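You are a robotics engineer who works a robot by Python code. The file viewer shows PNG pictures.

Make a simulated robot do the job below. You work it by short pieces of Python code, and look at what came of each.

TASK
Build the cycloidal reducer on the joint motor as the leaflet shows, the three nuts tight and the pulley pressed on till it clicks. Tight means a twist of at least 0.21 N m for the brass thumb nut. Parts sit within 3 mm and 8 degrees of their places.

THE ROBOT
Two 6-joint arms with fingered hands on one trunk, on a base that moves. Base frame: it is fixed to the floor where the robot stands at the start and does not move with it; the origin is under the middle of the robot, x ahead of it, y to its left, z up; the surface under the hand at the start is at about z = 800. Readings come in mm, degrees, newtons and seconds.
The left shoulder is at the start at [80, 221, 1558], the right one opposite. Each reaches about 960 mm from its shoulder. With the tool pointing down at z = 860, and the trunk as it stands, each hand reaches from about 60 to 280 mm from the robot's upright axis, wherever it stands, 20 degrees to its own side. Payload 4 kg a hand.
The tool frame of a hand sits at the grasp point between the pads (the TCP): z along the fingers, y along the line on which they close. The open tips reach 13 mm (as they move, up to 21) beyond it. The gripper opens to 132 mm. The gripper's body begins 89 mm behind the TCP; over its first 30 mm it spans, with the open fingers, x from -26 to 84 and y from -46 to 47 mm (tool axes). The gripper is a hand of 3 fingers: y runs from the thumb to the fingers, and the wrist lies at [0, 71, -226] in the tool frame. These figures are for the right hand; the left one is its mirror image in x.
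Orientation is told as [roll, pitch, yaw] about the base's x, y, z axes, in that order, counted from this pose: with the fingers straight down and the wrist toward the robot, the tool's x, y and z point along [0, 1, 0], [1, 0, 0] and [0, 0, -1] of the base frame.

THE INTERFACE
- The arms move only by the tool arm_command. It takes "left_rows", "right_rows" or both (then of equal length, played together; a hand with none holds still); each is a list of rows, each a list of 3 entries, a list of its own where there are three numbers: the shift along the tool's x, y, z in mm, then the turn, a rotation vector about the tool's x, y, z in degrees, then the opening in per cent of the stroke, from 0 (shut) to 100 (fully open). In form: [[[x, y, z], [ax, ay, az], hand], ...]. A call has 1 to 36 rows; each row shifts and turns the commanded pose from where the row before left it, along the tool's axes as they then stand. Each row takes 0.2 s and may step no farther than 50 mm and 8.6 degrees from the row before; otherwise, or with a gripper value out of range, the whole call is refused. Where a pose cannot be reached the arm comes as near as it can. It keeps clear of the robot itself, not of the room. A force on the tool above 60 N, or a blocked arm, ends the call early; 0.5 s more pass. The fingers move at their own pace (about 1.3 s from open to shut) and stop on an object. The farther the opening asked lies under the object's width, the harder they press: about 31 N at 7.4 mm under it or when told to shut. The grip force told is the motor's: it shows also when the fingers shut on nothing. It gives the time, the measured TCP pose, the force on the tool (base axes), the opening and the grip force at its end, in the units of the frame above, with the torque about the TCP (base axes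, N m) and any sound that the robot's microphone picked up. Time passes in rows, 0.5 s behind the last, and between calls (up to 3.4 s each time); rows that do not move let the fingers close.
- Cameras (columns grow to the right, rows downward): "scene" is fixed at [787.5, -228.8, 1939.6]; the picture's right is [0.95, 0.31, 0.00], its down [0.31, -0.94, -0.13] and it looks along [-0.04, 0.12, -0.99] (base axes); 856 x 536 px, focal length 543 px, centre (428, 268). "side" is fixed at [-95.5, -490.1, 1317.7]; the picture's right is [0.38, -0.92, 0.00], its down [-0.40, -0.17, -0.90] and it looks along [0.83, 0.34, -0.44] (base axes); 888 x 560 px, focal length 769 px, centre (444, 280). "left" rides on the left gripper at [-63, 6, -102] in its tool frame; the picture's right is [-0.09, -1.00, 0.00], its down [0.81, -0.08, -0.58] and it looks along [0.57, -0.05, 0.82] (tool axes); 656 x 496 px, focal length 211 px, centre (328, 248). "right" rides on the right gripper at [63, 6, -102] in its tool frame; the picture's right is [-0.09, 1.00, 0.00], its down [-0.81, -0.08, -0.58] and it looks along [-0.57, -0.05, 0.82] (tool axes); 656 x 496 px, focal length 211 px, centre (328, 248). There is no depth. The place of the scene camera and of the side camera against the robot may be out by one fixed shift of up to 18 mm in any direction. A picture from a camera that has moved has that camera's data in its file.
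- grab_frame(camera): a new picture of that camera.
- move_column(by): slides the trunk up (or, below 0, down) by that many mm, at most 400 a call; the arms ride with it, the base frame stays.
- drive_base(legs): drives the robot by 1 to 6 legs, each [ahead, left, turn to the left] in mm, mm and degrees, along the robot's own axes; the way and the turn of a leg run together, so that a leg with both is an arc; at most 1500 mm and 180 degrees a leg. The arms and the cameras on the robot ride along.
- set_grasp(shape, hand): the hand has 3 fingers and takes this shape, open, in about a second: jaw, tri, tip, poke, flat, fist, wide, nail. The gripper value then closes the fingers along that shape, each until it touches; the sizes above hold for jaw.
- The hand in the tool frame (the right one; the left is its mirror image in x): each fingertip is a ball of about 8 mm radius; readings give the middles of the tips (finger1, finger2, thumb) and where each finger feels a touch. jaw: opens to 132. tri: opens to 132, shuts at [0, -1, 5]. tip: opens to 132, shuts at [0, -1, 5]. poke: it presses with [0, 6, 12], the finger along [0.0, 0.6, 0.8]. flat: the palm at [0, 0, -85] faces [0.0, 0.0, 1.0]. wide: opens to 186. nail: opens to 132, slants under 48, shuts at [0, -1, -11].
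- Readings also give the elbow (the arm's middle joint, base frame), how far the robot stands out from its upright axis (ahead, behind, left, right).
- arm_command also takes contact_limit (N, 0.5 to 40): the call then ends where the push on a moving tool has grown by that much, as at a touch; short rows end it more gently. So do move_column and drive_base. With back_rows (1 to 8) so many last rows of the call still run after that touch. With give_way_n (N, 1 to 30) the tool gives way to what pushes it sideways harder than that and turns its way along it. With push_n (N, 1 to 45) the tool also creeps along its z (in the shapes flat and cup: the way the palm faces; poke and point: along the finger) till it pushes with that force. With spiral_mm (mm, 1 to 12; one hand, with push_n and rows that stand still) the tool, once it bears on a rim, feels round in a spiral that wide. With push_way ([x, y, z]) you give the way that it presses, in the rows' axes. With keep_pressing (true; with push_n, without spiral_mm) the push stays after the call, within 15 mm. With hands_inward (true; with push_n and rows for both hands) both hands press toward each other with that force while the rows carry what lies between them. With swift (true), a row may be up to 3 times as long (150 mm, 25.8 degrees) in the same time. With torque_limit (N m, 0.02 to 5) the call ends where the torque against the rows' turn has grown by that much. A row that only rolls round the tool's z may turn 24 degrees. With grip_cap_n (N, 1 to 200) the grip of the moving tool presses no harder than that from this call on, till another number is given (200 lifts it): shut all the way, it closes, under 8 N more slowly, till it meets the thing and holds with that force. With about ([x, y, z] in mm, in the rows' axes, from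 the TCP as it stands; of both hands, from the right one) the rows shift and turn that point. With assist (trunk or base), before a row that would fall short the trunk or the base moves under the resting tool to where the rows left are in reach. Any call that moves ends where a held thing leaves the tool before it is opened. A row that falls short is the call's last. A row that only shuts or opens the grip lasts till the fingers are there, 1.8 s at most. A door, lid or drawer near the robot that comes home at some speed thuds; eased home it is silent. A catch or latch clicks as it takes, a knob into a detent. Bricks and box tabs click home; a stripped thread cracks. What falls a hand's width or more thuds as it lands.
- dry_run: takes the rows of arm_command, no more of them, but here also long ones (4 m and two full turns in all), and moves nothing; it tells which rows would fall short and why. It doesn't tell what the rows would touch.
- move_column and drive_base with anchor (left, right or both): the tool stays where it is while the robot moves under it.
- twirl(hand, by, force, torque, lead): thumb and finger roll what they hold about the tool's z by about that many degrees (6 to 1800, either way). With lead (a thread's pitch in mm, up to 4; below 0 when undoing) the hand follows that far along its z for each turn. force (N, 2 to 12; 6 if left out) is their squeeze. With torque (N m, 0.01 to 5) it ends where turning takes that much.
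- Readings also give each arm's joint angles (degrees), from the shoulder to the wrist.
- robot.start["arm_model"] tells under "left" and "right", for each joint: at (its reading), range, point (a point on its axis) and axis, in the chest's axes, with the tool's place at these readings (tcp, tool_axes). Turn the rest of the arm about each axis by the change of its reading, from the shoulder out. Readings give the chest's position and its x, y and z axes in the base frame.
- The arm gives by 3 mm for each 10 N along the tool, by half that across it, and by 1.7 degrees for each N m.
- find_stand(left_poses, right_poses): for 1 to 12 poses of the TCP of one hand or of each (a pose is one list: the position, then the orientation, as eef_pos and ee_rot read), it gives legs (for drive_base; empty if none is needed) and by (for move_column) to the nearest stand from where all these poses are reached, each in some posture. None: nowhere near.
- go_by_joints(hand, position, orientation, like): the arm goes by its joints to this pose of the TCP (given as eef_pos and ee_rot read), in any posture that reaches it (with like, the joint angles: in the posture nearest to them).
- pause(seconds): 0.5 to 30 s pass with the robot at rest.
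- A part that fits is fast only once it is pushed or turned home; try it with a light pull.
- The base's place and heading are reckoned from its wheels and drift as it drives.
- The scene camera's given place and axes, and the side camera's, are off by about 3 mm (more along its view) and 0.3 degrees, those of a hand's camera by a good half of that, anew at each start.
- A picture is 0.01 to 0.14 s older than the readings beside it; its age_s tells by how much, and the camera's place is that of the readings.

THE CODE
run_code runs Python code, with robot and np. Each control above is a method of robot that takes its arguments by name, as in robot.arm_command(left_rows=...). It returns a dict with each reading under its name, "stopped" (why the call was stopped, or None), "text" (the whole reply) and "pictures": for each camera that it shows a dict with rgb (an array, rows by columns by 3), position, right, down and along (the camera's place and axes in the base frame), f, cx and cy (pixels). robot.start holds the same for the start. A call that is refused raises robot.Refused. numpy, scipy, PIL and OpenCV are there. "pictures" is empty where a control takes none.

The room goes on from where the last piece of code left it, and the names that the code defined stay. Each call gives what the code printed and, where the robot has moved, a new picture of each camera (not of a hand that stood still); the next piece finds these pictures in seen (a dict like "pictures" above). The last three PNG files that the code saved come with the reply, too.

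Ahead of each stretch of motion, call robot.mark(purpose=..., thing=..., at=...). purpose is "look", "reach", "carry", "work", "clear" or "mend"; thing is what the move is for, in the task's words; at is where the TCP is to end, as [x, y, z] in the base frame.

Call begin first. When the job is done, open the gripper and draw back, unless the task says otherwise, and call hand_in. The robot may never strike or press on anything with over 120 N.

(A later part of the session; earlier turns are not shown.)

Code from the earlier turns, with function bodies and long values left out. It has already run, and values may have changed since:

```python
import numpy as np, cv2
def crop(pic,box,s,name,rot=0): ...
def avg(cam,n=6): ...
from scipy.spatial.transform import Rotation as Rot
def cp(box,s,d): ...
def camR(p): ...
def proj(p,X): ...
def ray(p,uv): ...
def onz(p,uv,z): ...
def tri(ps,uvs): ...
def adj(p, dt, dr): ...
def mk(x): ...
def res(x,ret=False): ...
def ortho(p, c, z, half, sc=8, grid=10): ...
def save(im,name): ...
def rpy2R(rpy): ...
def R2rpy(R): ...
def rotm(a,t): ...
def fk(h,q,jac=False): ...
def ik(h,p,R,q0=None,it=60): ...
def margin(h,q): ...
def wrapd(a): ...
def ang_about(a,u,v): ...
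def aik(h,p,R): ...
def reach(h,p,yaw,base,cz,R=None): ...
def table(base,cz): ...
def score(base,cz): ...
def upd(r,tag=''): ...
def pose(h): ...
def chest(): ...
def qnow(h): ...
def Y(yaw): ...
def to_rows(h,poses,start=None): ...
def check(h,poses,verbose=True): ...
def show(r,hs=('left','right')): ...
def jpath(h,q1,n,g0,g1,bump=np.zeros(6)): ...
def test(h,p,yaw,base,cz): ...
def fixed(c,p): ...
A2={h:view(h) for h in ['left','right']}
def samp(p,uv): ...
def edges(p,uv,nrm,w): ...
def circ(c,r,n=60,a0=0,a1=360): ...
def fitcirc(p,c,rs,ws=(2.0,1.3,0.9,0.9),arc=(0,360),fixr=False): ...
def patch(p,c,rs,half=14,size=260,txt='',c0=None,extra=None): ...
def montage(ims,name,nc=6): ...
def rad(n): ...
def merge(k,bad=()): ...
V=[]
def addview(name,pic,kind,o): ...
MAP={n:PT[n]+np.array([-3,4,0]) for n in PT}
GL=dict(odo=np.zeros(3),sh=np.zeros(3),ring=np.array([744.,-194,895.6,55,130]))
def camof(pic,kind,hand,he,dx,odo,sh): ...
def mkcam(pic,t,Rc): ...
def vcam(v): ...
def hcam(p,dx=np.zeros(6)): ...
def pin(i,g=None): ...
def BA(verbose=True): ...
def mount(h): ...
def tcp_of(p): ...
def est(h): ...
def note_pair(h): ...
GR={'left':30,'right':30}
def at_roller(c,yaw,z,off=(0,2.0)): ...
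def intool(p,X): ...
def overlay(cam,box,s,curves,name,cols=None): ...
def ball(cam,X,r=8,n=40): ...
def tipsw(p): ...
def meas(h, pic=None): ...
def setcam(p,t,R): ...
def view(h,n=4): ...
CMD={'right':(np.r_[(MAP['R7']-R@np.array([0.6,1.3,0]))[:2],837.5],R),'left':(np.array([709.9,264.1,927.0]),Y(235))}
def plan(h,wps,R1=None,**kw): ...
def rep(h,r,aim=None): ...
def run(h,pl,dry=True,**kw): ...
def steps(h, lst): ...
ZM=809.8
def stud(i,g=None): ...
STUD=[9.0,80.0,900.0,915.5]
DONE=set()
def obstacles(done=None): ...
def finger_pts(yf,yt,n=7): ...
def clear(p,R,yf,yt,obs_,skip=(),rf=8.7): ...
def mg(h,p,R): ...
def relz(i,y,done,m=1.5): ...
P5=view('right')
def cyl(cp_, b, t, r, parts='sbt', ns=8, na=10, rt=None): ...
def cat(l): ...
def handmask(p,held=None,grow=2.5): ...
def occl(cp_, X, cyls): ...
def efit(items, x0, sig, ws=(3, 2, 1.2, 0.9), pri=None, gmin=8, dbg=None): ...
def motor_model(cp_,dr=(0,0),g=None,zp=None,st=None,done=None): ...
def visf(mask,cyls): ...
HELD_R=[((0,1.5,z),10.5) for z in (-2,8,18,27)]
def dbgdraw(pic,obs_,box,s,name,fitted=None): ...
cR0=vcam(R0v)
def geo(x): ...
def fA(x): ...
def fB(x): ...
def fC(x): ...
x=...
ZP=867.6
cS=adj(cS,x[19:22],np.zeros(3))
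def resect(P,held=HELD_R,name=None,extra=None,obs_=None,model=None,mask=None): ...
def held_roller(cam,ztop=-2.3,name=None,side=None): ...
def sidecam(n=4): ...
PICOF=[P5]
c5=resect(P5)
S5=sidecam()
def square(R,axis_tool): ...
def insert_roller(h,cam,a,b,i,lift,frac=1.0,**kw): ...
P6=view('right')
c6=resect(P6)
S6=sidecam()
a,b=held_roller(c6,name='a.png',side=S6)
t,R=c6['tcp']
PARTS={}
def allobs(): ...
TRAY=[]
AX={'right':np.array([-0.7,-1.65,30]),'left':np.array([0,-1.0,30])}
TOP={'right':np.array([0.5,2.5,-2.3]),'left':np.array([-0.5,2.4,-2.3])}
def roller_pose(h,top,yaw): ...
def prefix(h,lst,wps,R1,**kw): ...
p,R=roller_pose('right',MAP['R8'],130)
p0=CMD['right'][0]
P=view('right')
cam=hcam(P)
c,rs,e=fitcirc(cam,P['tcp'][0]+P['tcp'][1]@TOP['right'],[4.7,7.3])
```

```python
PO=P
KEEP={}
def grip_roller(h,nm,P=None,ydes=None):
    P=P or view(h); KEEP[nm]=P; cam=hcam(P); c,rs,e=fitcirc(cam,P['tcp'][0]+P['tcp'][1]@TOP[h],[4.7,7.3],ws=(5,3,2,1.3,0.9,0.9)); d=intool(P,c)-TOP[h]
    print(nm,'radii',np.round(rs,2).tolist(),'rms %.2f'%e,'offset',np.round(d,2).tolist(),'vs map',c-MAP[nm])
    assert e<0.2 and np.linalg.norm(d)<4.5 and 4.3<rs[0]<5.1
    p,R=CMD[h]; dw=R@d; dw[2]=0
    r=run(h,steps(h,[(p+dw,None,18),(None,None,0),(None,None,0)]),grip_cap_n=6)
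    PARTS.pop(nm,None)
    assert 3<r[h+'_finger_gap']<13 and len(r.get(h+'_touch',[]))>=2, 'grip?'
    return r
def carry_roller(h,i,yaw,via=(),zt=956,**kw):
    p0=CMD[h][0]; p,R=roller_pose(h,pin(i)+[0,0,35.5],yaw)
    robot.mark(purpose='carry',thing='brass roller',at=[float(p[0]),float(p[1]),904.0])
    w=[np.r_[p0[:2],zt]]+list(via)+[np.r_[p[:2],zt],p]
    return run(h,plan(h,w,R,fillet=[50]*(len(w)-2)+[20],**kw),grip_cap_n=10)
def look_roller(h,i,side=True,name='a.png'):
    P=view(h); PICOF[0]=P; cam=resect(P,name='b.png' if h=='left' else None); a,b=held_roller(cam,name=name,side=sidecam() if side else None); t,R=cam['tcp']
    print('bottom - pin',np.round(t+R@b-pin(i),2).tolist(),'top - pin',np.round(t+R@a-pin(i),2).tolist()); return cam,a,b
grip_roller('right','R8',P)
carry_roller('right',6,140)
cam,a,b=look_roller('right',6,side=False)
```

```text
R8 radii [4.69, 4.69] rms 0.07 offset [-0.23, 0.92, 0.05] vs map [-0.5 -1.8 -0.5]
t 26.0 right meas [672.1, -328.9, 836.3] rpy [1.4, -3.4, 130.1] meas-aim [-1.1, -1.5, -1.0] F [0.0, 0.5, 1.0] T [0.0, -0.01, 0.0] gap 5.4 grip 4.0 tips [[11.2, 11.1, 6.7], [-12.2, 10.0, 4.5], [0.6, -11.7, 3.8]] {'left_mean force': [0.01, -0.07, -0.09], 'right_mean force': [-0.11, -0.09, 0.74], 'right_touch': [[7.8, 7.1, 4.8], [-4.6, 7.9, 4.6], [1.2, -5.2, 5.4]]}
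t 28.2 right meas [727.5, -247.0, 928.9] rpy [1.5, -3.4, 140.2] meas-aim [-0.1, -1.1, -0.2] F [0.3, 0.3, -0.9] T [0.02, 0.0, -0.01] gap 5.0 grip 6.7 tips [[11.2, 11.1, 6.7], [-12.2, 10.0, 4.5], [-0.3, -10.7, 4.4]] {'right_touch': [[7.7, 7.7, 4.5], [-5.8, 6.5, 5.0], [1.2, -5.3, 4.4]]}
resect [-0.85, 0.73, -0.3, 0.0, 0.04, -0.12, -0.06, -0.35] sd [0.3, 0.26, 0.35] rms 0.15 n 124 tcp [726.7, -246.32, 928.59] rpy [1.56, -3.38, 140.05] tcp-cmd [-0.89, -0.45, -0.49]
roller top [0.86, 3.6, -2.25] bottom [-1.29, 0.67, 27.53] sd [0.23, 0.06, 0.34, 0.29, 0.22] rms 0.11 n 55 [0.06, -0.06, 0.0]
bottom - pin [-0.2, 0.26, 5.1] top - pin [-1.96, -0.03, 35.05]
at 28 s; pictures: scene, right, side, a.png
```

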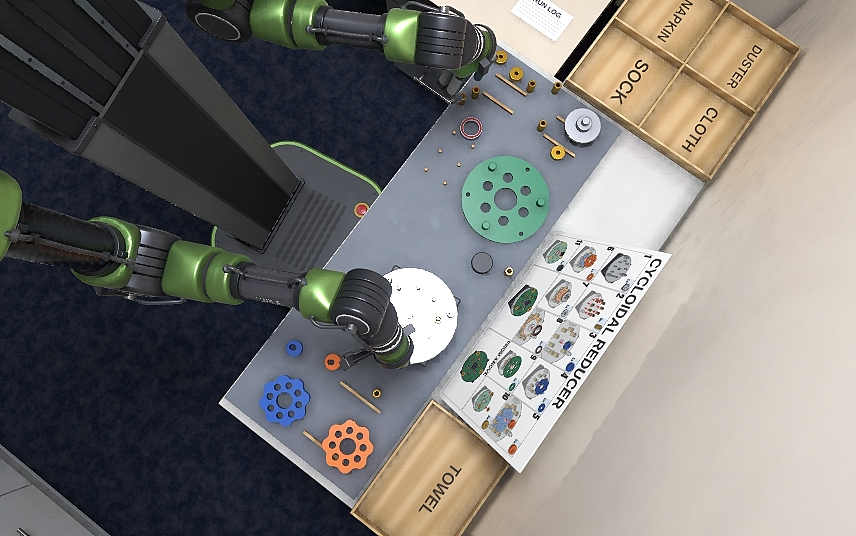

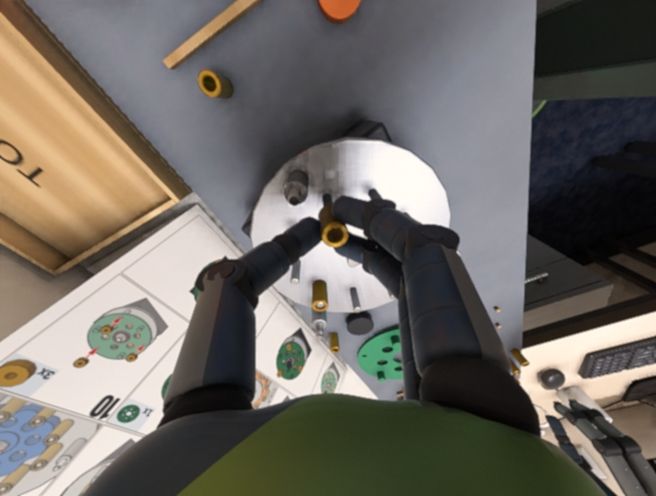

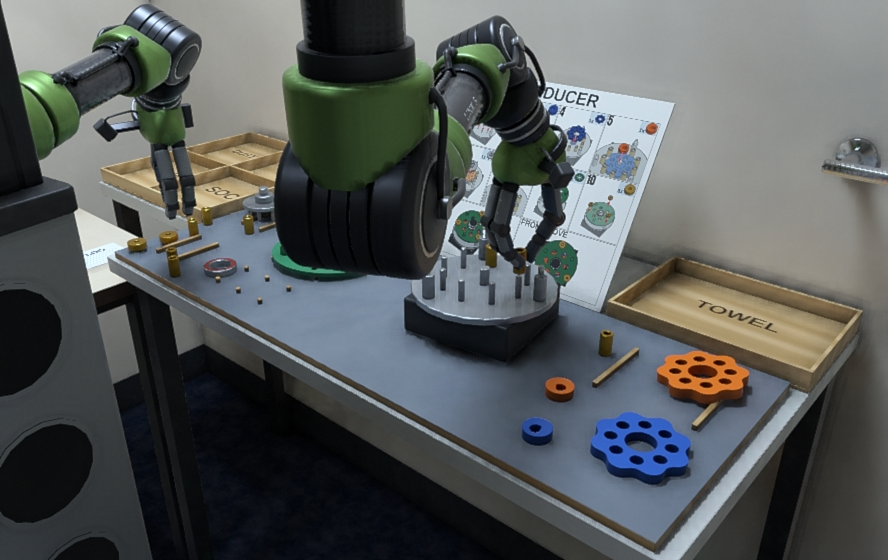

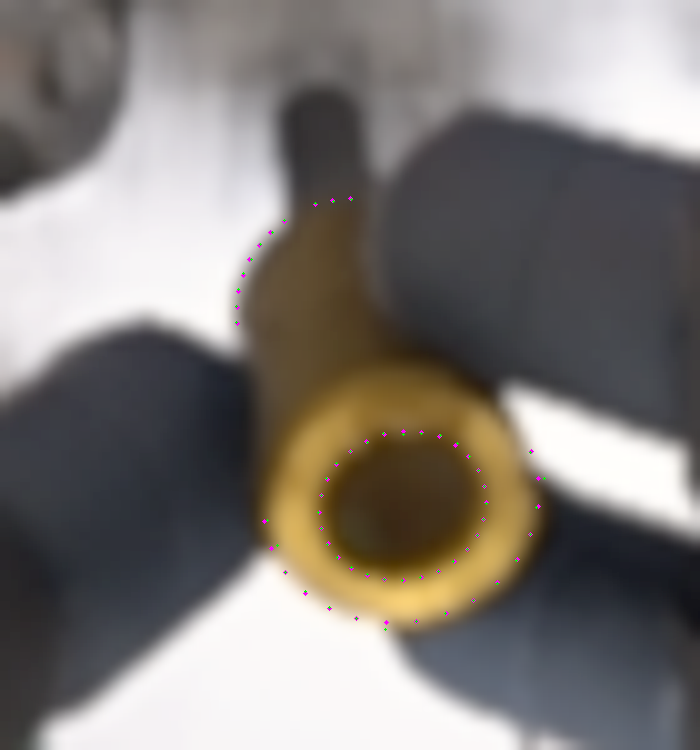

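```python
def finish_roller(h,i,side=False):
    cam,a,b=look_roller(h,i,side=side); t,R=cam['tcp']; d=t+R@b-pin(i); CMD[h]=cam['tcp']
    assert d[2]<-10 and np.linalg.norm(d[:2])<1.8,'not on'
    robot.mark(purpose='clear',thing='brass roller',at=(t+[0,0,30]).tolist())
    run(h,steps(h,[(None,None,14),(None,None,14)])); DONE.add(i)
def to_roller(h,nm,yaw,via=(),zt=945,g=24,**kw):
    p,R=roller_pose(h,MAP[nm],yaw); p0=CMD[h][0]; print('pick clearance',clear(p,R,8+0.66*g,-9-0.66*g,allobs(),[nm]))
    robot.mark(purpose='reach',thing='brass roller',at=p.tolist())
    w=[np.r_[p0[:2],zt]]+list(via)+[np.r_[p[:2],zt],p]
    return run(h,plan(h,w,R,g=g,g_win=(0.3,0.6),fillet=[16]+[50]*(len(w)-2),**kw))
print([ (y,relz(6,y,DONE)[0]) for y in (135,140,145)])
r=insert_roller('right',cam,a,b,6,11.0,contact_limit=4)
finish_roller('right',6)
for y in range(90,160,10):
    p,R=roller_pose('right',MAP['R9'],y); print(y,clear(p,R,24,-25,allobs(),['R9']),mg('right',p,R))
```

```text
[(135, np.float64(16.0)), (140, np.float64(14.0)), (145, np.float64(4.0))]
end clearance (np.float64(0.41980773222066325), 's2')
t 30.5 right meas [728.1, -247.5, 906.1] rpy [4.0, -6.0, 140.0] meas-aim [-0.4, -1.2, 0.2] F [-1.4, 1.4, -0.2] T [-0.01, 0.01, 0.01] gap 4.8 grip 7.9 tips [[11.2, 11.1, 6.7], [-12.2, 10.0, 4.5], [-0.3, -10.7, 4.4]] {'right_touch': [[7.5, 7.2, 4.9], [-6.6, 7.4, 4.9], [0.5, -5.0, 4.0]]}
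resect [0.51, 0.87, 0.42, 0.03, -0.0, -0.08, 0.0, -0.31] sd [0.27, 0.24, 0.32] rms 0.15 n 125 tcp [728.72, -246.65, 906.55] rpy [3.96, -6.02, 139.87] tcp-cmd [0.22, -0.33, 0.6]
roller top [0.87, 3.1, -2.25] bottom [-0.66, 1.25, 27.65] sd [0.23, 0.06, 0.34, 0.24, 0.18] rms 0.10 n 58 [0.11, -0.07, 0.0]
bottom - pin [-0.74, -0.26, -16.82] top - pin [0.6, -0.68, 13.15]
t 31.8 right meas [729.7, -247.4, 907.2] rpy [3.9, -5.9, 140.0] meas-aim [1.0, -0.8, 0.7] F [0.1, 0.1, -0.6] T [0.01, -0.02, 0.01] gap 18.6 grip 0.1 tips [[11.7, 17.8, 5.8], [-11.6, 17.6, 5.0], [-0.6, -18.1, 3.9]] {'left_mean force': [-0.14, 0.06, 0.0], 'right_mean force': [-0.71, 0.28, 0.08]}
90 (np.float64(8.667849507814982), 'motor') 32.07825556808331
100 (np.float64(7.78716457504466), 'motor') 37.91137884326085
110 (np.float64(9.047672759206328), 'motor') 43.771429389723565
120 (np.float64(12.431801359910882), 'motor') 49.48176009104775
130 (np.float64(17.78279379507565), 'motor') 40.28748537173149
140 (np.float64(24.751395486485183), 'motor') 28.307947054738634
150 (np.float64(32.63276262198737), 'motor') 14.952708868576707
at 32 s; pictures: scene, right, side, a.png
```

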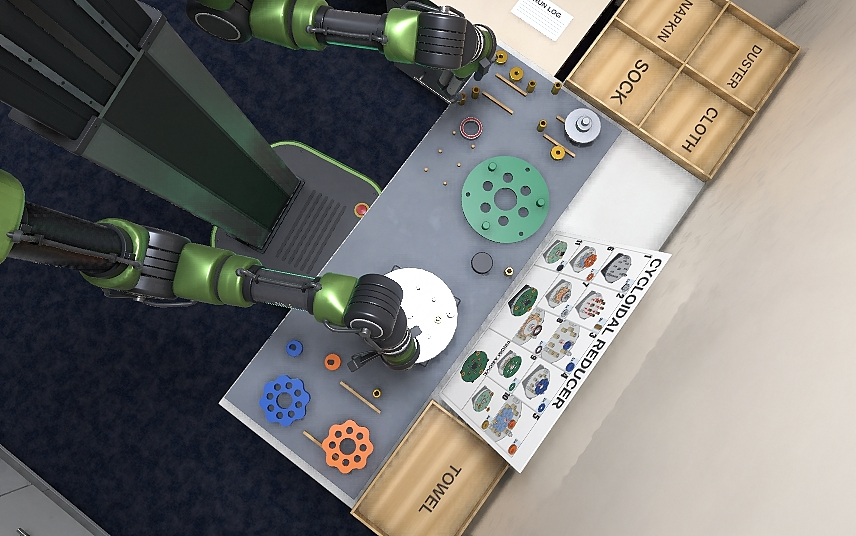

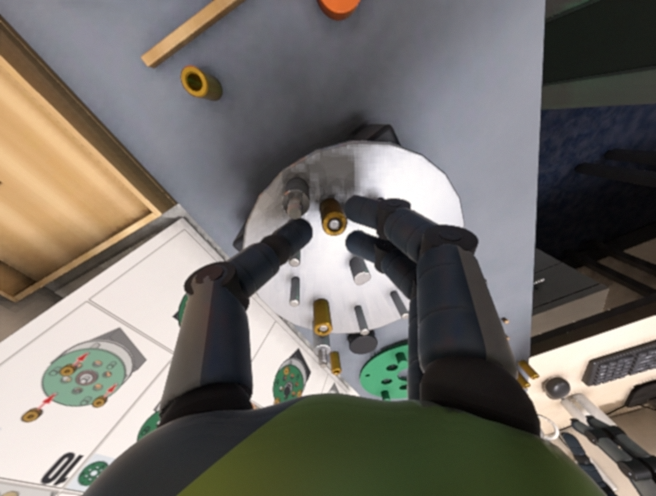

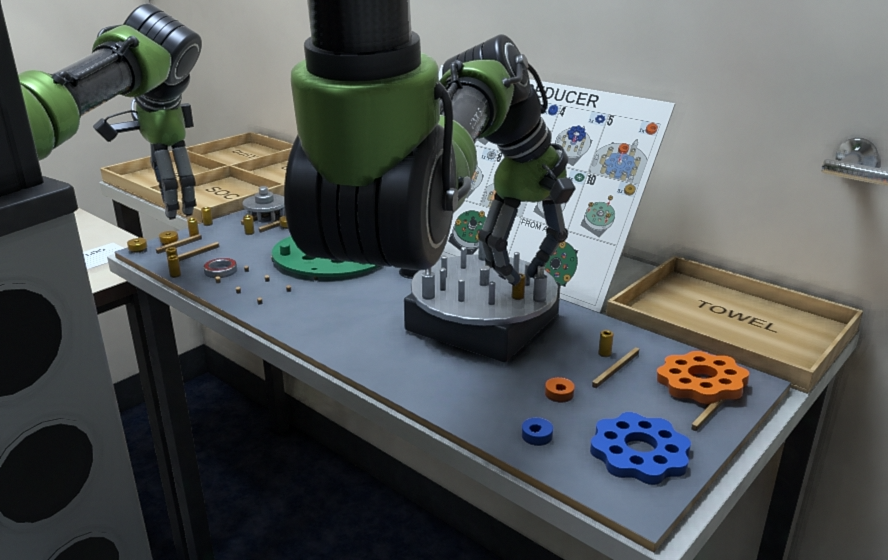

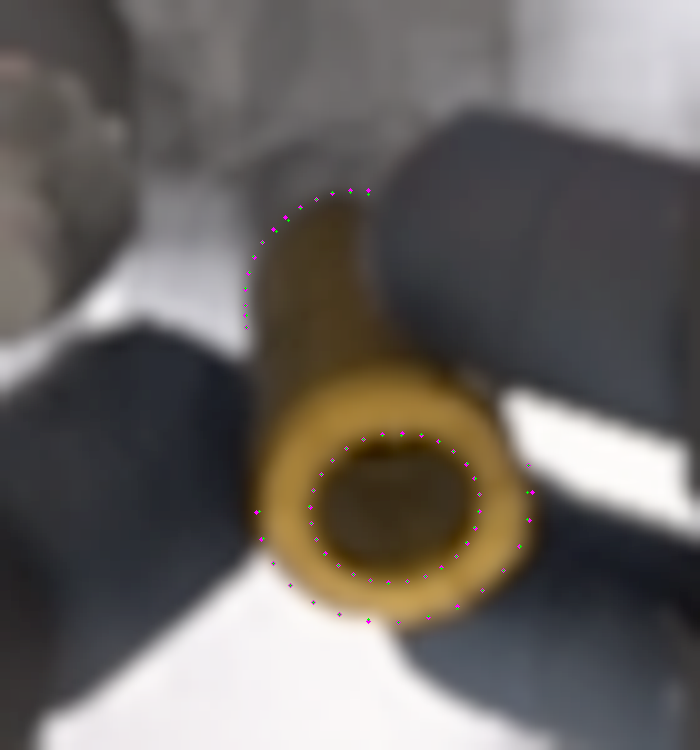

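```python
to_roller('right','R9',122)
grip_roller('right','R9')
carry_roller('right',5,115)
cam,a,b=look_roller('right',5,side=False)
```

```text
pick clearance (np.float64(13.451211959835405), 'motor')
t 34.1 right meas [731.4, -357.1, 838.6] rpy [1.2, -3.1, 122.3] meas-aim [0.3, 1.3, 1.3] F [0.0, 0.2, 0.1] T [0.01, 0.0, -0.02] gap 30.9 grip 0.0 tips [[11.5, 23.6, 4.4], [-12.4, 23.8, 5.9], [0.3, -25.1, 3.6]] 
R9 radii [4.51, 4.52] rms 0.08 offset [2.27, -1.94, -0.06] vs map [-0.6 -1.6  1.3]
t 35.8 right meas [730.2, -362.0, 838.0] rpy [1.3, -3.0, 122.4] meas-aim [0.0, -0.8, 0.7] F [0.5, -0.2, -1.7] T [-0.03, 0.0, 0.0] gap 8.1 grip 5.7 tips [[11.7, 11.1, 5.0], [-12.8, 12.6, 5.0], [-0.5, -11.0, 2.2]] {'left_mean force': [-0.36, -0.03, -0.21], 'right_mean force': [-0.16, 0.24, 0.37], 'right_touch': [[6.0, 8.1, 4.6], [-6.2, 9.2, 3.5], [0.1, -3.4, 4.0]]}
t 38.1 right meas [764.7, -247.8, 929.7] rpy [1.3, -2.7, 115.1] meas-aim [0.2, -1.1, 0.6] F [0.5, -0.1, -0.2] T [-0.02, 0.0, -0.01] gap 7.8 grip 10.1 tips [[11.7, 11.1, 5.0], [-12.1, 12.4, 5.3], [-0.5, -10.1, 3.6]] {'right_touch': [[7.4, 6.7, 3.9], [-6.9, 8.9, 3.6], [-0.5, -4.2, 4.3]]}
resect [0.49, 0.82, 1.42, 0.04, 0.04, -0.09, -0.02, -0.16] sd [0.23, 0.22, 0.21] rms 0.15 n 199 tcp [765.12, -247.04, 931.09] rpy [1.28, -2.76, 115.03] tcp-cmd [0.6, -0.33, 2.02]
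roller top [0.97, 2.1, -2.21] bottom [-1.32, 2.21, 27.7] sd [0.25, 0.13, 0.34, 0.33, 0.25] rms 0.23 n 44 [0.0, -0.11, 0.0]
bottom - pin [1.14, 1.22, 7.49] top - pin [0.33, -0.88, 37.41]
at 38 s; pictures: scene, right, side, a.png
```

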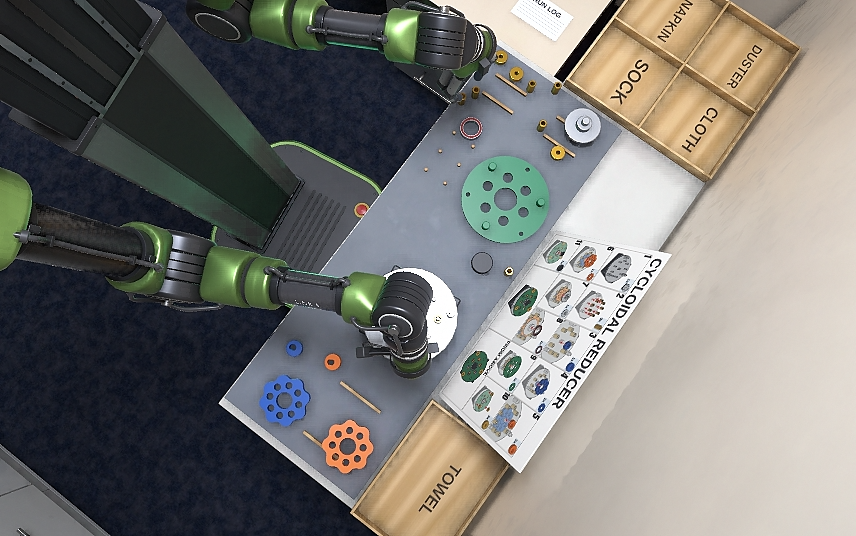

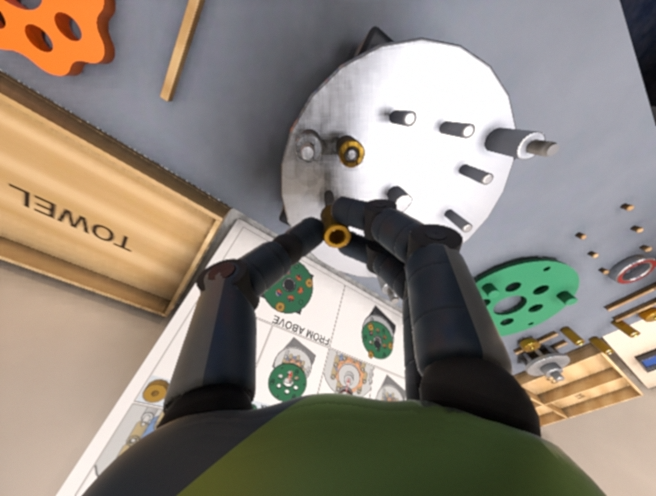

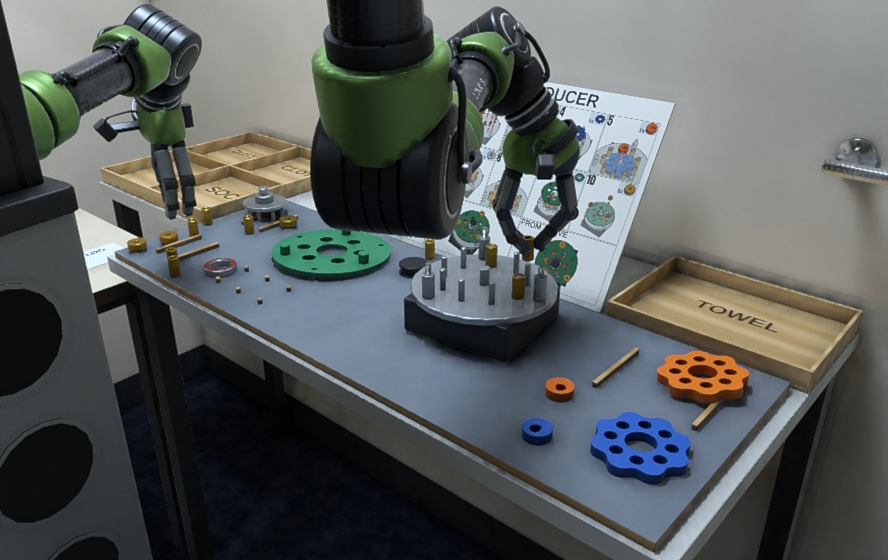

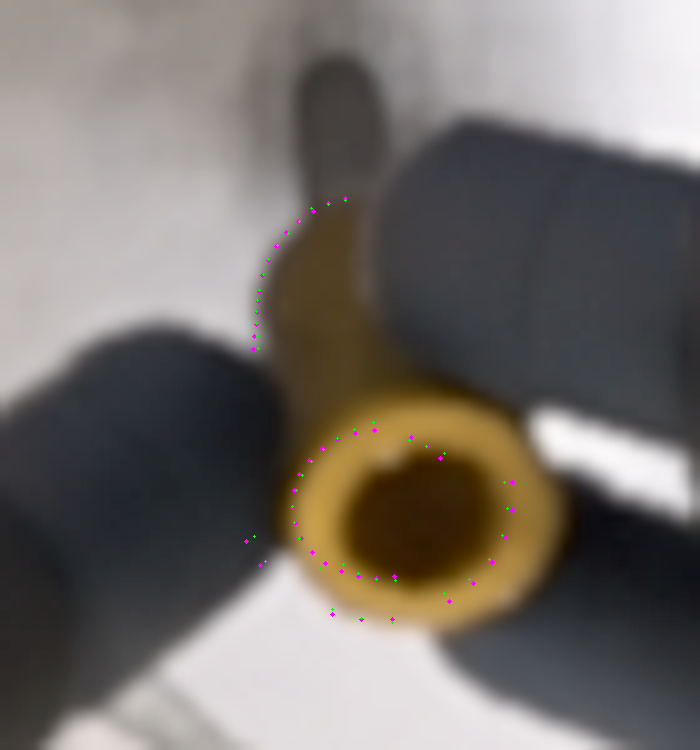

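```python
def rim_search(cam,z,R_=6.0,span=5):
    t,R=cam['tcp']; best=None; ang=np.linspace(0,2*np.pi,24,endpoint=False); ring=np.stack([np.cos(ang),np.sin(ang),0*ang],-1)
    g=np.arange(-span,span+.1,0.4); C=np.array([[a,b+2.5,z] for a in g for b in g])
    def gold(X): s=samp(cam,proj(cam,t+X@R.T)); return (s[...,0]+s[...,1])/2-s[...,2]*0.8
    s=np.sort(gold(C[:,None]+R_*ring),1)[:,:16].mean(1)-gold(C[:,None]+2.8*ring).mean(1)
    return C[s.argmax()]
ZT={'right':-2.3,'left':-2.3}
def held_roller(cam,ztop=None,name=None,side=None):
    t,R=cam['tcp']; m=handmask(PICOF[0],None,0.6); ztop=ZT[cam['hand']] if ztop is None else ztop
    def ends(x): top=np.array([x[0],x[1],x[2]]); ax=np.array([x[3],x[4],30.]); return top,top+ax/np.linalg.norm(ax)*30
    def f(x):
        a,b=ends(x); a=t+R@a; b=t+R@b; u=(a-b)/30; cp_=cam['position']
        return (cam,*cat([cyl(cp_,b,a,7.9,'T',na=14,rt=4.72+x[5]),cyl(cp_,b,a-0.5*u,7.8+x[6],'t',na=16),cyl(cp_,b+0.5*u,a-u*8,7.8+x[6],'sb',10,20)]))
    def vis(c,X,uv):
        ok=m[uv[:,1].astype(int),uv[:,0].astype(int)]==0; ok[:44]=True; return ok
    items=[(cam,f,vis)]
    if side is not None:
        def g(x):
            a,b=ends(x); a=t+R@a; b=t+R@b; u=(a-b)/30; cp_=side['position']
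            return (side,*cat([cyl(cp_,b+0.5*u,b+u*13,7.85+x[7],'sb',8,14),cyl(cp_,b,a,7.9,'T',na=6,rt=4.5)]))
        items.append((side,g,None))
    c0=rim_search(cam,ztop); best=None
    for ty in (-3.5,-1.5,0.5):
        dbg=[]; out=efit(items,[c0[0],c0[1],ztop,-0.8,ty,0,0,0],[2,2,0.7,1.5,2.5,.2,.12,.2],ws=(2.0,1.5,1.2,0.9),dbg=dbg,gmin=5,pri=[c0[0],c0[1],ztop,0,-1.5,0,0,0])
        sc_=out[3]*(0.5-out[2])
        if best is None or sc_>best[0]: best=(sc_,out,list(dbg))
    _,(x,sx,e,n),dbg=best
    a,b=ends(x); print('roller top',np.round(a,2).tolist(),'bottom',np.round(b,2).tolist(),'sd',np.round(sx[:5],2).tolist(),'rms %.2f n %d'%(e,n),np.round(x[5:],2).tolist())
    if name:
        ims=[dbgdraw(cam,dbg[0],(293,185,363,260),10,None,f(x))]
        if side is not None:
            u,v=proj(side,t+R@b).astype(int); ims.append(dbgdraw(side,dbg[1],(u-20,v-30,u+20,v+20),15,None,g(x)))
        save(np.hstack(ims),name)
    return a,b
ZT['right']=-0.8
cam,a,b=look_roller('right',5,side=True)
```

```text
resect [0.51, 0.82, 1.43, 0.04, 0.05, -0.09, -0.01, -0.16] sd [0.23, 0.22, 0.21] rms 0.15 n 199 tcp [765.13, -247.04, 931.1] rpy [1.29, -2.76, 115.03] tcp-cmd [0.61, -0.33, 2.03]
roller top [-0.74, 4.76, -1.51] bottom [-1.49, 2.06, 28.36] sd [0.16, 0.06, 0.2, 0.25, 0.15] rms 0.12 n 98 [-0.04, -0.01, -0.22]
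bottom - pin [1.34, 1.17, 6.83] top - pin [0.73, 2.27, 36.8]
at 38 s; pictures: a.png
```

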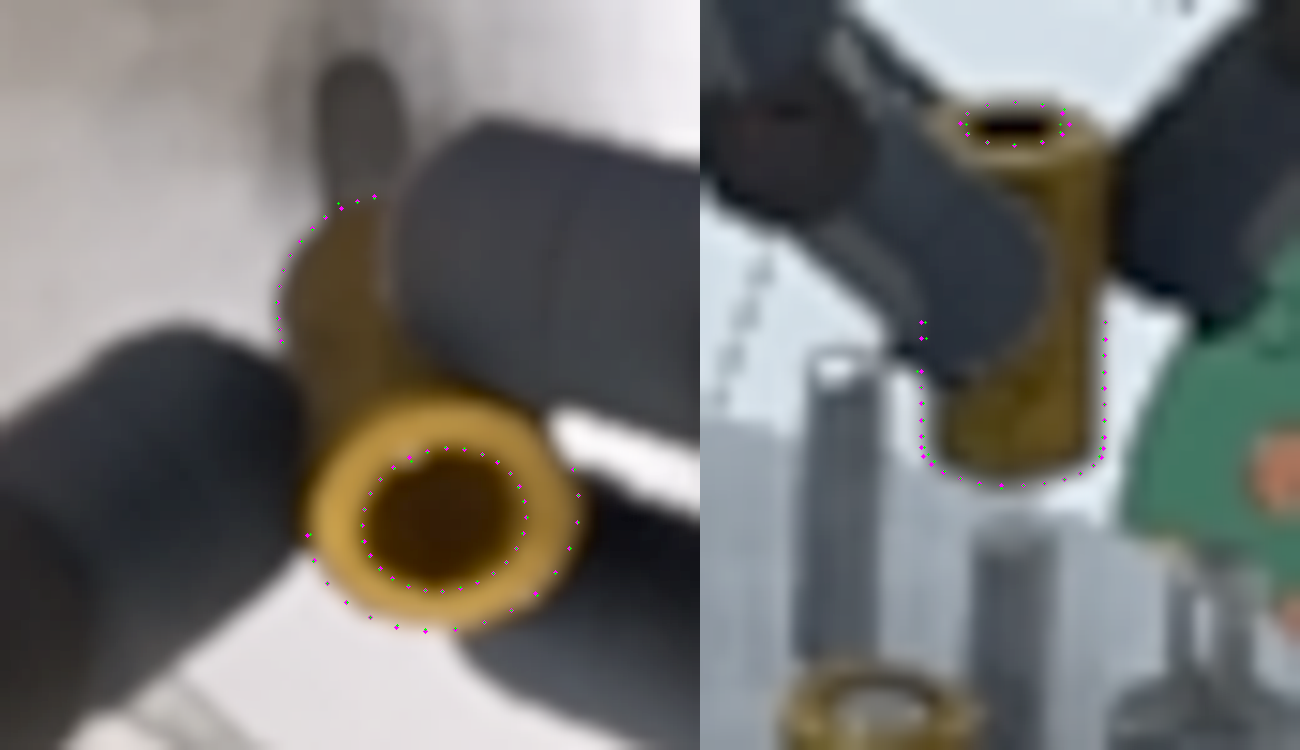

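```python
r=insert_roller('right',cam,a,b,5,6.0,frac=0.6,contact_limit=4)
finish_roller('right',5,side=True)
cO=hcam(PO); c,rs,e=fitcirc(cO,MAP['oc']+[-0.6,-1.8,0],[16]); print(c,rs,e)
cB=hcam(KEEP['R9'])
c2,rs,e=fitcirc(hcam(A2['right']),MAP['oc'],[16])
save(np.hstack([ortho(cO,c,c[2],18,22,5),ortho(hcam(A2['right']),c2,c[2],18,22,5)]),'b.png')
c5b=resect(P6); save(np.hstack([ortho(c5,GL['ring'][:2],889.6,12,22,5),ortho(c5b,GL['ring'][:2],889.6,12,22,5),ortho(cR0,GL['ring'][:2],889.6,12,22,5)]),'c.png')
```

```text
end clearance (np.float64(4.611258391653138), 'q6')
t 40.3 right meas [763.8, -249.5, 901.4] rpy [1.1, -4.3, 115.1] meas-aim [-0.3, -0.7, -0.4] F [-0.5, -0.2, -0.1] T [-0.01, 0.01, -0.03] gap 7.3 grip 9.5 tips [[12.0, 10.3, 5.4], [-12.1, 12.4, 5.3], [-0.5, -10.1, 3.6]] {'right_touch': [[7.0, 6.9, 4.2], [-6.3, 7.4, 4.5], [-0.4, -4.6, 3.8]]}
resect [0.16, 0.98, 0.36, 0.02, 0.11, -0.1, 0.02, -0.08] sd [0.17, 0.16, 0.17] rms 0.15 n 211 tcp [763.85, -248.57, 901.63] rpy [1.19, -4.37, 114.99] tcp-cmd [-0.28, 0.26, -0.13]
roller top [-0.54, 4.25, -1.78] bottom [-1.58, 1.98, 28.12] sd [0.19, 0.06, 0.25, 0.23, 0.17] rms 0.12 n 95 [-0.03, 0.03, -0.13]
bottom - pin [-0.11, 0.33, -22.29] top - pin [-0.47, 0.15, 7.7]
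t 41.7 right meas [763.9, -249.5, 901.5] rpy [1.1, -4.3, 115.1] meas-aim [0.0, -0.9, -0.1] F [1.0, -0.9, 0.1] T [0.0, -0.01, -0.02] gap 18.0 grip 0.0 tips [[12.7, 16.8, 4.9], [-11.8, 17.3, 5.6], [-0.7, -17.9, 3.3]] {'left_mean force': [-0.02, 0.14, 0.0], 'right_mean force': [-0.07, 0.13, -0.21]}
[ 624.8 -330.2  821.6] [np.float64(15.877669430406572)] 0.09209480667919775
resect [0.73, 0.83, 0.56, 0.07, 0.05, -0.16, 0.03, -0.01] sd [0.18, 0.18, 0.11] rms 0.15 n 160 tcp [799.2, -184.98, 906.31] rpy [2.15, -2.94, 119.67] tcp-cmd [0.72, 0.82, 0.55]
at 42 s; pictures: scene, right, side, a.png, b.png, c.png
```

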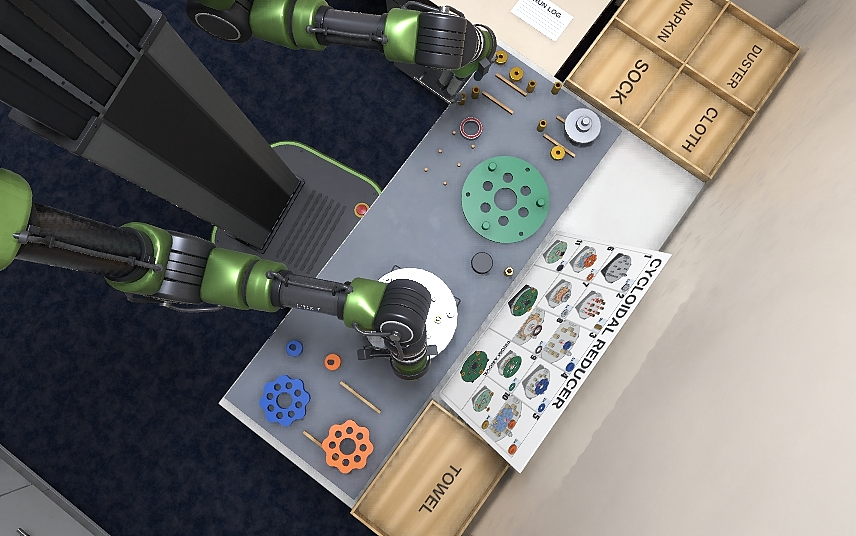

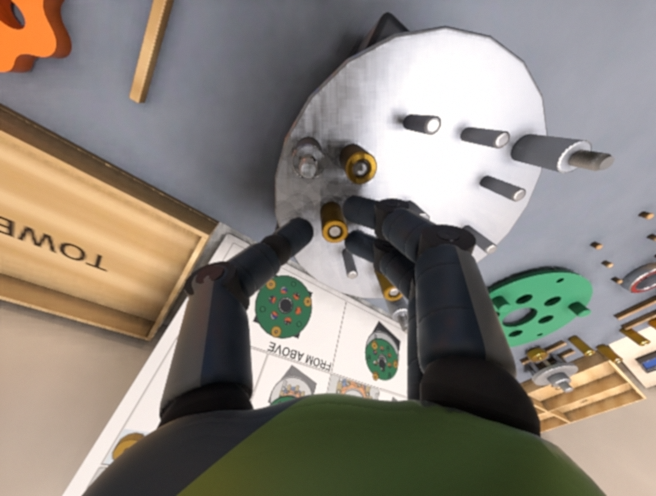

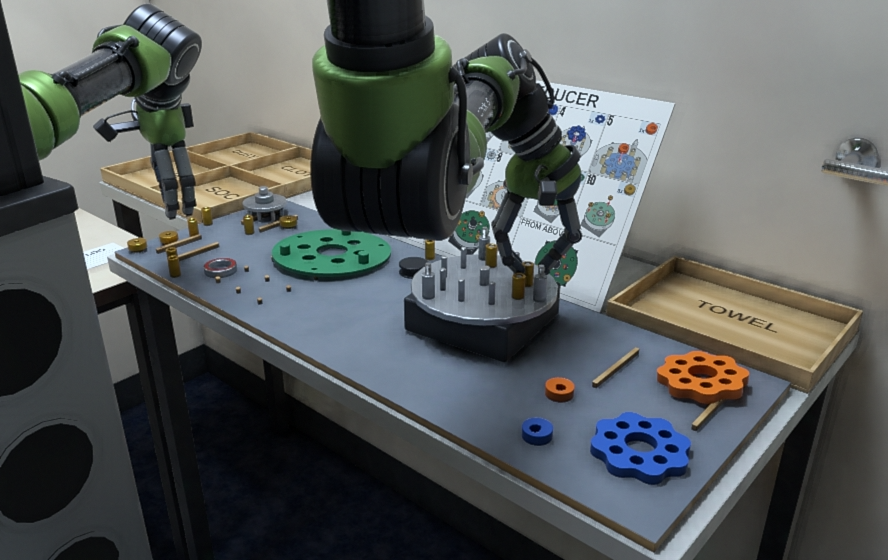

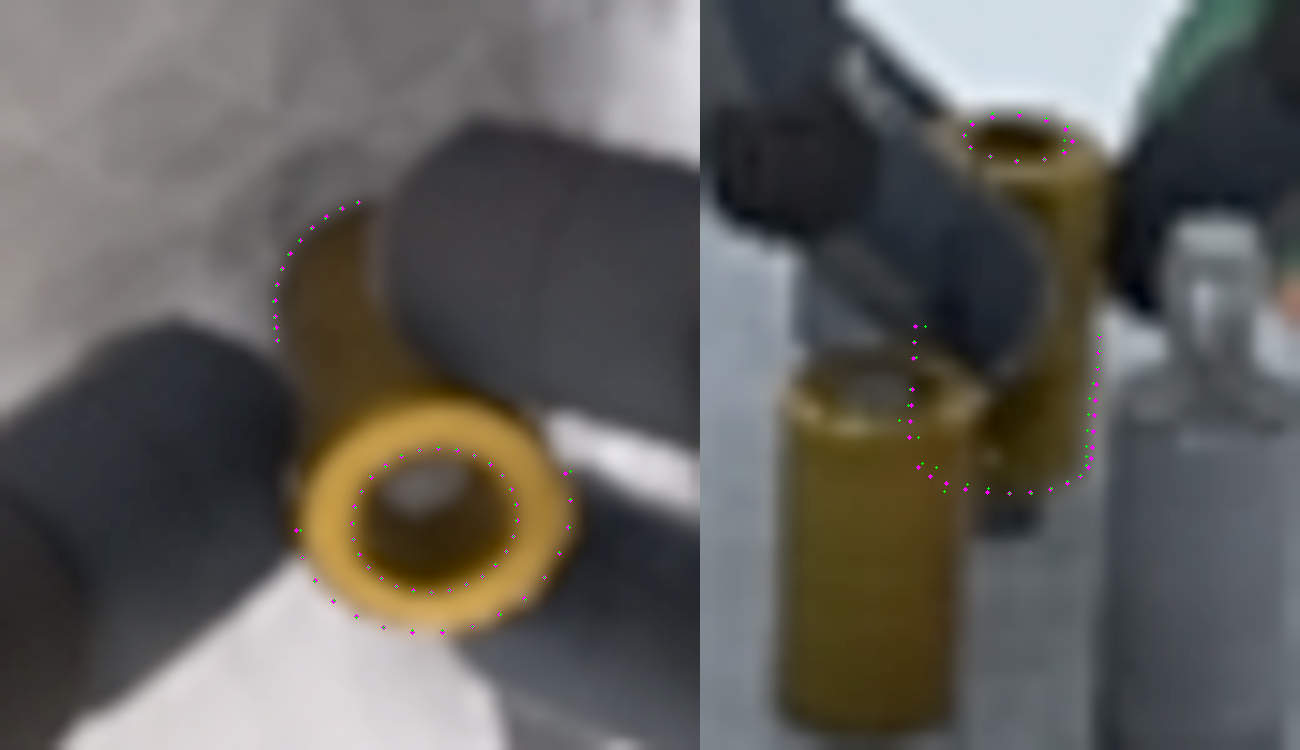

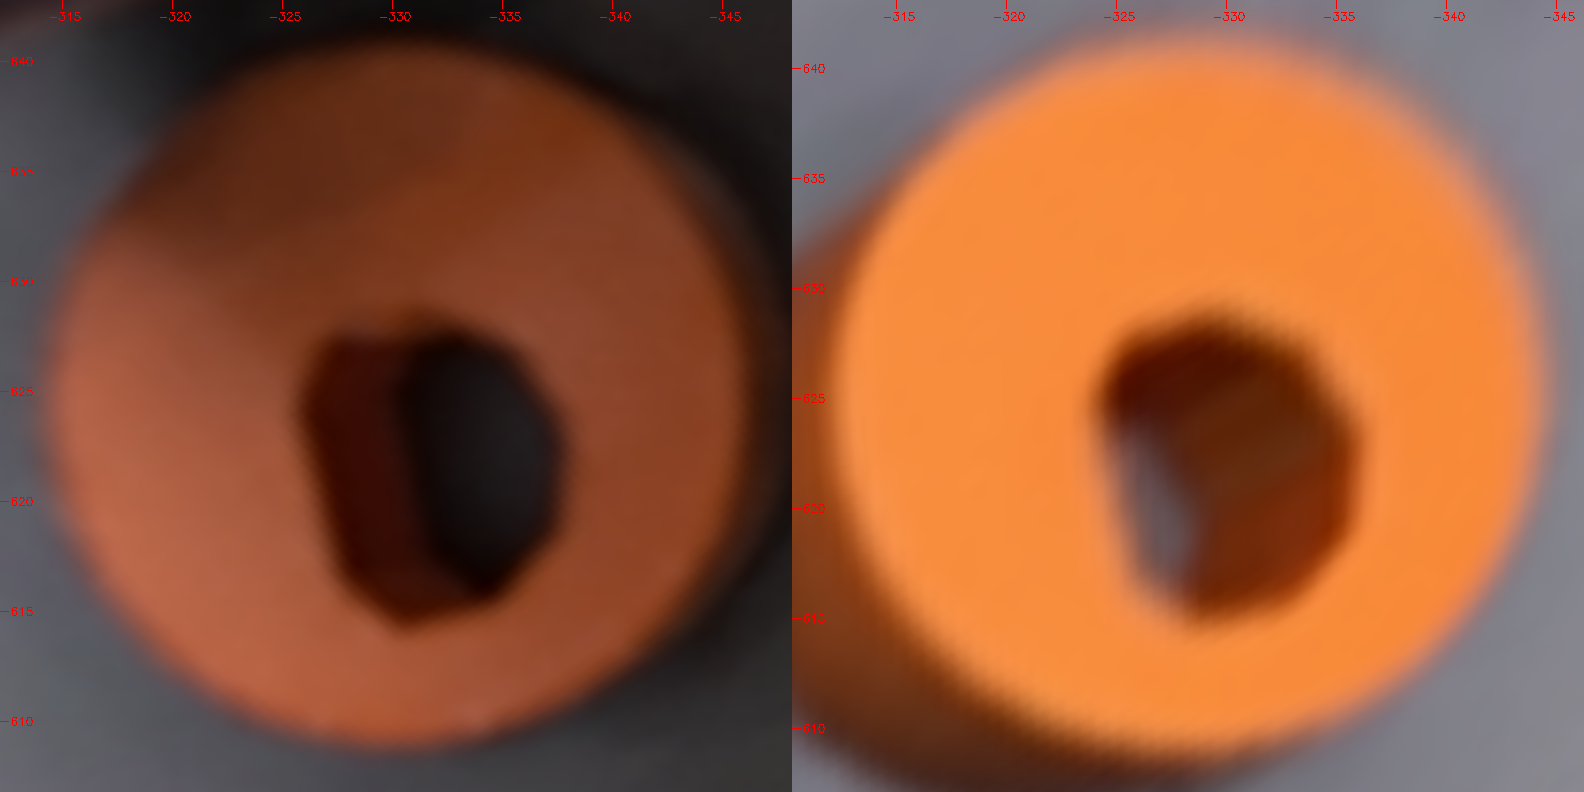

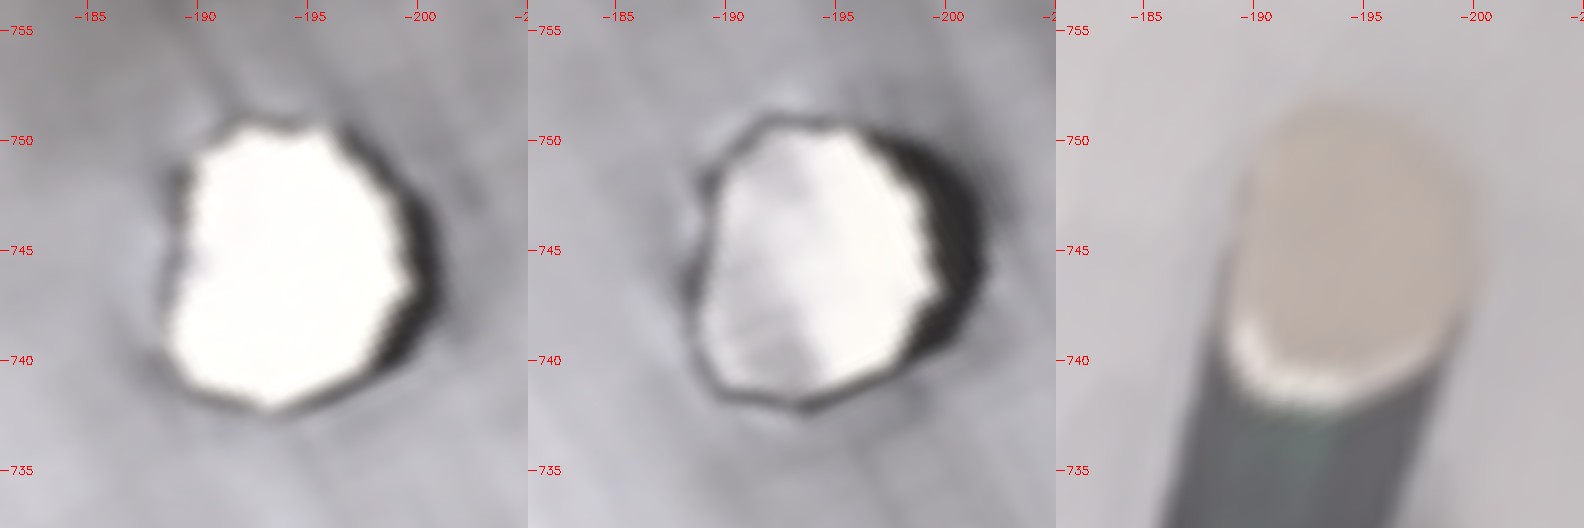

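```python
VC={v['name']:vcam(v) for v in V}
tc=tri([VC['scene'],VC['L2']],[(564.4,82.4),(476,253.6)]); print(tc,proj(VC['side'],tc))
t2=onz(VC['scene'],(707,182),tc[2]); t3=onz(VC['scene'],(625,0),tc[2]); print(t2,t3)
TRAY[:]=[(tc[:2]+(t2-tc)[:2]*u+np.array([1.3,3.8]),tc[2]) for u in np.linspace(0.01,0.4,25)]+[(tc[:2]+(t3-tc)[:2]*u+np.array([3.8,-1.3]),tc[2]) for u in np.linspace(0.02,0.3,10)]
ys=list(range(150,311,10)); print('   ',' '.join('%7d'%y for y in ys))
saved=dict(PARTS)
for nm in ['R1','R2','R3','R5','R4','R6']:
    row=[]
    for y in ys:
        p,R=roller_pose('left',MAP[nm],y); c_,w=clear(p,R,22,-23,allobs(),[nm]); m_=min(mg('left',p,R),mg('left',p+[0,0,110],R))
        row.append('%3d/%-3d'%(c_,m_))
    print(nm,' ',' '.join(row)); PARTS.pop(nm)
PARTS.update(saved)
for y in range(50,110,10): print(y,mg('right',MAP['bc'],Y(y)),mg('right',MAP['bc']+[0,0,110],Y(y)),'| place',y+182,mg('right',np.r_[GL['ring'][:2],880],Y(y+182)),mg('right',np.r_[GL['ring'][:2],940],Y(y+182)))
```

```text
[901.2 388.3 803.9] [202.  222.6]
[1252.   272.6  803.9] [975.2 618.3 803.9]
        150     160     170     180     190     200     210     220     230     240     250     260     270     280     290     300     310
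R1    13/26   14/25   10/24    6/14    1/1    -3/-4   -8/9    -8/21   -8/25   -8/26   -3/27    1/23    6/17   10/11   10/5    11/0    11/-6 
R2    31/30   35/29   39/28   40/16   36/4    32/-7   29/5    26/17   22/28   19/29   17/30   16/25   16/19   18/13   17/7    16/1    17/-4 
R3     2/33    1/38    0/28    0/17    0/5     0/-6    2/3     5/14    9/26   12/36   16/34   20/28   16/23   12/17    8/11    4/6     1/0  
R5    13/37    6/27    0/16   -5/4    -7/-7   -7/3    -5/15   -1/26    4/37   12/34   20/29   23/23   19/18   15/12   13/7    12/2    13/-2 
R4     7/35   11/38   18/27   25/16   24/4    23/-7   21/3    21/15   20/27   20/37   20/36   21/31   18/25   12/20    8/14    6/9     6/4  
R6     2/-1    2/-1    4/10    5/22    3/33    3/40    3/36    4/30    6/25    8/20   11/14   15/10   18/-9   22/-9   23/-9   19/-9   14/-9 
50 10.622083328218281 -4.176418464841859 | place 232 45.92456753456432 37.451971232850624
60 15.75994098382229 1.435898136052188 | place 242 39.761465860783645 31.65561977310233
70 21.44225520513278 7.499022411742601 | place 252 33.413918228012875 25.579895100845278
80 27.65829881818844 13.991761828996545 | place 262 27.08466463724683 19.417939769397023
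90 34.39740995963187 20.889835834217777 | place 272 20.918318725020512 13.311499749097251
100 39.46418974893945 21.558185342716058 | place 282 15.021815116034062 7.3675666296095415
at 42 s; pictures: none, as the robot has not moved
```

```python
tt=tri([VC['scene'],VC['L2'],VC['side']],[(568.5,79.8),(490,267.3),(201,215)]); print(tt)
d1=np.array([0.946,-0.324]); d2=np.array([0.324,0.946])
TRAY[:]=[(tc[:2]+d1*(4+u)+d2*4,840) for u in np.arange(0,160,5)]+[(tc[:2]+d2*(4+u)+d1*4,840) for u in np.arange(0,60,5)]
print('   ',' '.join('%7d'%y for y in ys))
for nm in ['R3','R4']:
    row=[]
    for y in ys:
        p,R=roller_pose('left',MAP[nm],y); c_,w=clear(p,R,22,-23,allobs(),[nm]); m_=min(mg('left',p,R),mg('left',p+[0,0,110],R))
        row.append('%3d/%-3d'%(c_,m_))
    print(nm,' ',' '.join(row)); PARTS.pop(nm)
PARTS.update(saved)
ys2=list(range(150,251,5)); print(ys2)
for i in (0,1,2,4,7,8):
    row=[]
    for y in ys2:
        zz,p,R=relz(i,y,DONE|({1,2,4,7,8,0} if i!=0 else set())); p,R=roller_pose('left',pin(i)+[0,0,35.5],y)
        row.append('%2d/%-3d'%(zz,min(mg('left',p,R),mg('left',p+[0,0,22],R))))
    print(i,' '.join(row))
```

```text
[907.7 391.1 819.7]
        150     160     170     180     190     200     210     220     230     240     250     260     270     280     290     300     310
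R3     2/33    1/38    0/28    0/17    0/5     0/-6    2/3     5/14    9/26   12/36   16/34   20/28   16/23   12/17    8/11    4/6     1/0  
R4     7/35   11/38   15/27   10/16    5/4     1/-7   -2/3    -5/15   -6/27   -7/37   -3/36    1/31    6/25   10/20    8/14    6/9     6/4  
[150, 155, 160, 165, 170, 175, 180, 185, 190, 195, 200, 205, 210, 215, 220, 225, 230, 235, 240, 245, 250]
0 31/14  29/20  27/25  29/30  31/35  32/36  33/33  34/31  34/28  35/25  35/22  35/19  35/17  34/14  33/11  32/8   29/5   17/3   15/0    4/-2   6/-4 
1  9/9   11/15  12/20  13/26  13/31  13/36  12/36  12/33  11/31   9/28   7/25   9/23  11/20  12/17  12/14  13/11  13/8   13/6   12/3   11/0    9/-1 
2 12/7   13/13  14/18  13/24  11/29  12/35  12/38  13/36  13/33  13/31  12/28  11/25   9/23   0/20   0/17   0/14   0/12   0/9    0/6    0/4    9/1  
4  0/13   0/19   0/24   0/30   9/35  11/40  12/40  13/37  13/35  13/32  12/30  12/27  11/25   9/22   7/19   9/17  11/14  12/12  12/10  13/7   13/5  
7  9/21   7/27   4/32   0/37   0/37   0/35   0/32   0/29   0/27   0/24   0/21   0/18   0/16   0/13   0/10   0/7    0/5    0/2    0/0    0/-1   0/-4 
8  0/19   0/24   0/30   0/35   0/36   0/34   0/31   0/29   0/26   0/23   0/20   0/18   0/15   0/12   4/9    7/6    9/4   11/1   12/-1  13/-3  13/-5
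at 42 s; pictures: none, as the robot has not moved
```

```python
def run2(plL,plR,**kw):
    n=max(len(plL[0]),len(plR[0])); rows={}
    for h,(ps,st) in (('left',plL),('right',plR)):
        ps=ps+[ps[-1]]*(n-len(ps)); rows[h+'_rows']=to_rows(h,ps,st)
    t=robot.dry_run(**rows)['text']
    if 'short' in t: raise Exception(t)
    r=upd(robot.arm_command(**rows,**kw))
    for h,(ps,st) in (('left',plL),('right',plR)):
        GR[h]=ps[-1][2]; note_pair(h); rep(h,r,ps[-1][:2]); CMD[h]=ps[-1][:2]
        if r.get('stopped'): CMD[h]=(meas(h)[0],ps[-1][1])
    return r
TRAY[:]=[(c,824) for c,z in TRAY]
AX['left']=np.array([0,-1.6,30]); TOP['left']=np.array([0,2.5,-2.8]); ZT['left']=-2.8
p0=CMD['right'][0]; pk=np.array([540,-440,925.])
plR=plan('right',[np.r_[p0[:2],945],[640,-390,945],pk],Y(85),g=40,g_win=(0.3,0.8),fillet=[18,80])
p,R=roller_pose('left',MAP['R1'],285); print(clear(p,R,22,-23,allobs(),['R1']))
plL=plan('left',[p+[0,0,45],p],R,g=21,rot_win=(0,0.65),n=len(plR[0]))
robot.mark(purpose='reach',thing='brass roller',at=p.tolist())
r=run2(plL,plR)
P=view('left'); cam=hcam(P); c=P['tcp'][0]+P['tcp'][1]@rim_search(cam,-2.8); c,rs,e=fitcirc(cam,c,[4.7,7.3]); print(rs,e,'in tool',intool(P,c),'vs map',c-MAP['R1'])
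overlay(cam,(260,180,390,280),8,[ball(cam,X) for X in tipsw(P)]+[circ(c,7.3,40),circ(c-[0,0,30],7.9,40)],'a.png')
PB=view('right',6)
```

```text
(np.float64(10.506719769761652), 'brg')
t 45.7 left meas [700.6, 279.2, 837.5] rpy [-0.3, -3.1, -75.0] meas-aim [-2.1, 0.0, 0.6] F [-0.1, 0.4, -1.5] T [0.0, -0.01, -0.01] gap 28.7 grip 0.1 tips [[-11.8, 22.2, 5.0], [12.5, 21.9, 4.5], [0.2, -23.6, 3.6]] 
t 45.7 right meas [540.5, -440.1, 923.5] rpy [-0.1, 0.0, 85.2] meas-aim [0.5, -0.1, -1.5] F [0.5, -0.2, -0.5] T [-0.02, -0.01, -0.01] gap 51.6 grip 0.0 tips [[12.0, 33.9, 5.0], [-11.3, 33.1, 5.7], [0.7, -35.0, 3.5]] 
[np.float64(5.0060332450867895), np.float64(7.389729098978992)] 0.1229399138344175 in tool [ 2.5  3.2 -2.8] vs map [0.4 0.  0.7]
at 46 s; pictures: scene, right, left, side, a.png
```

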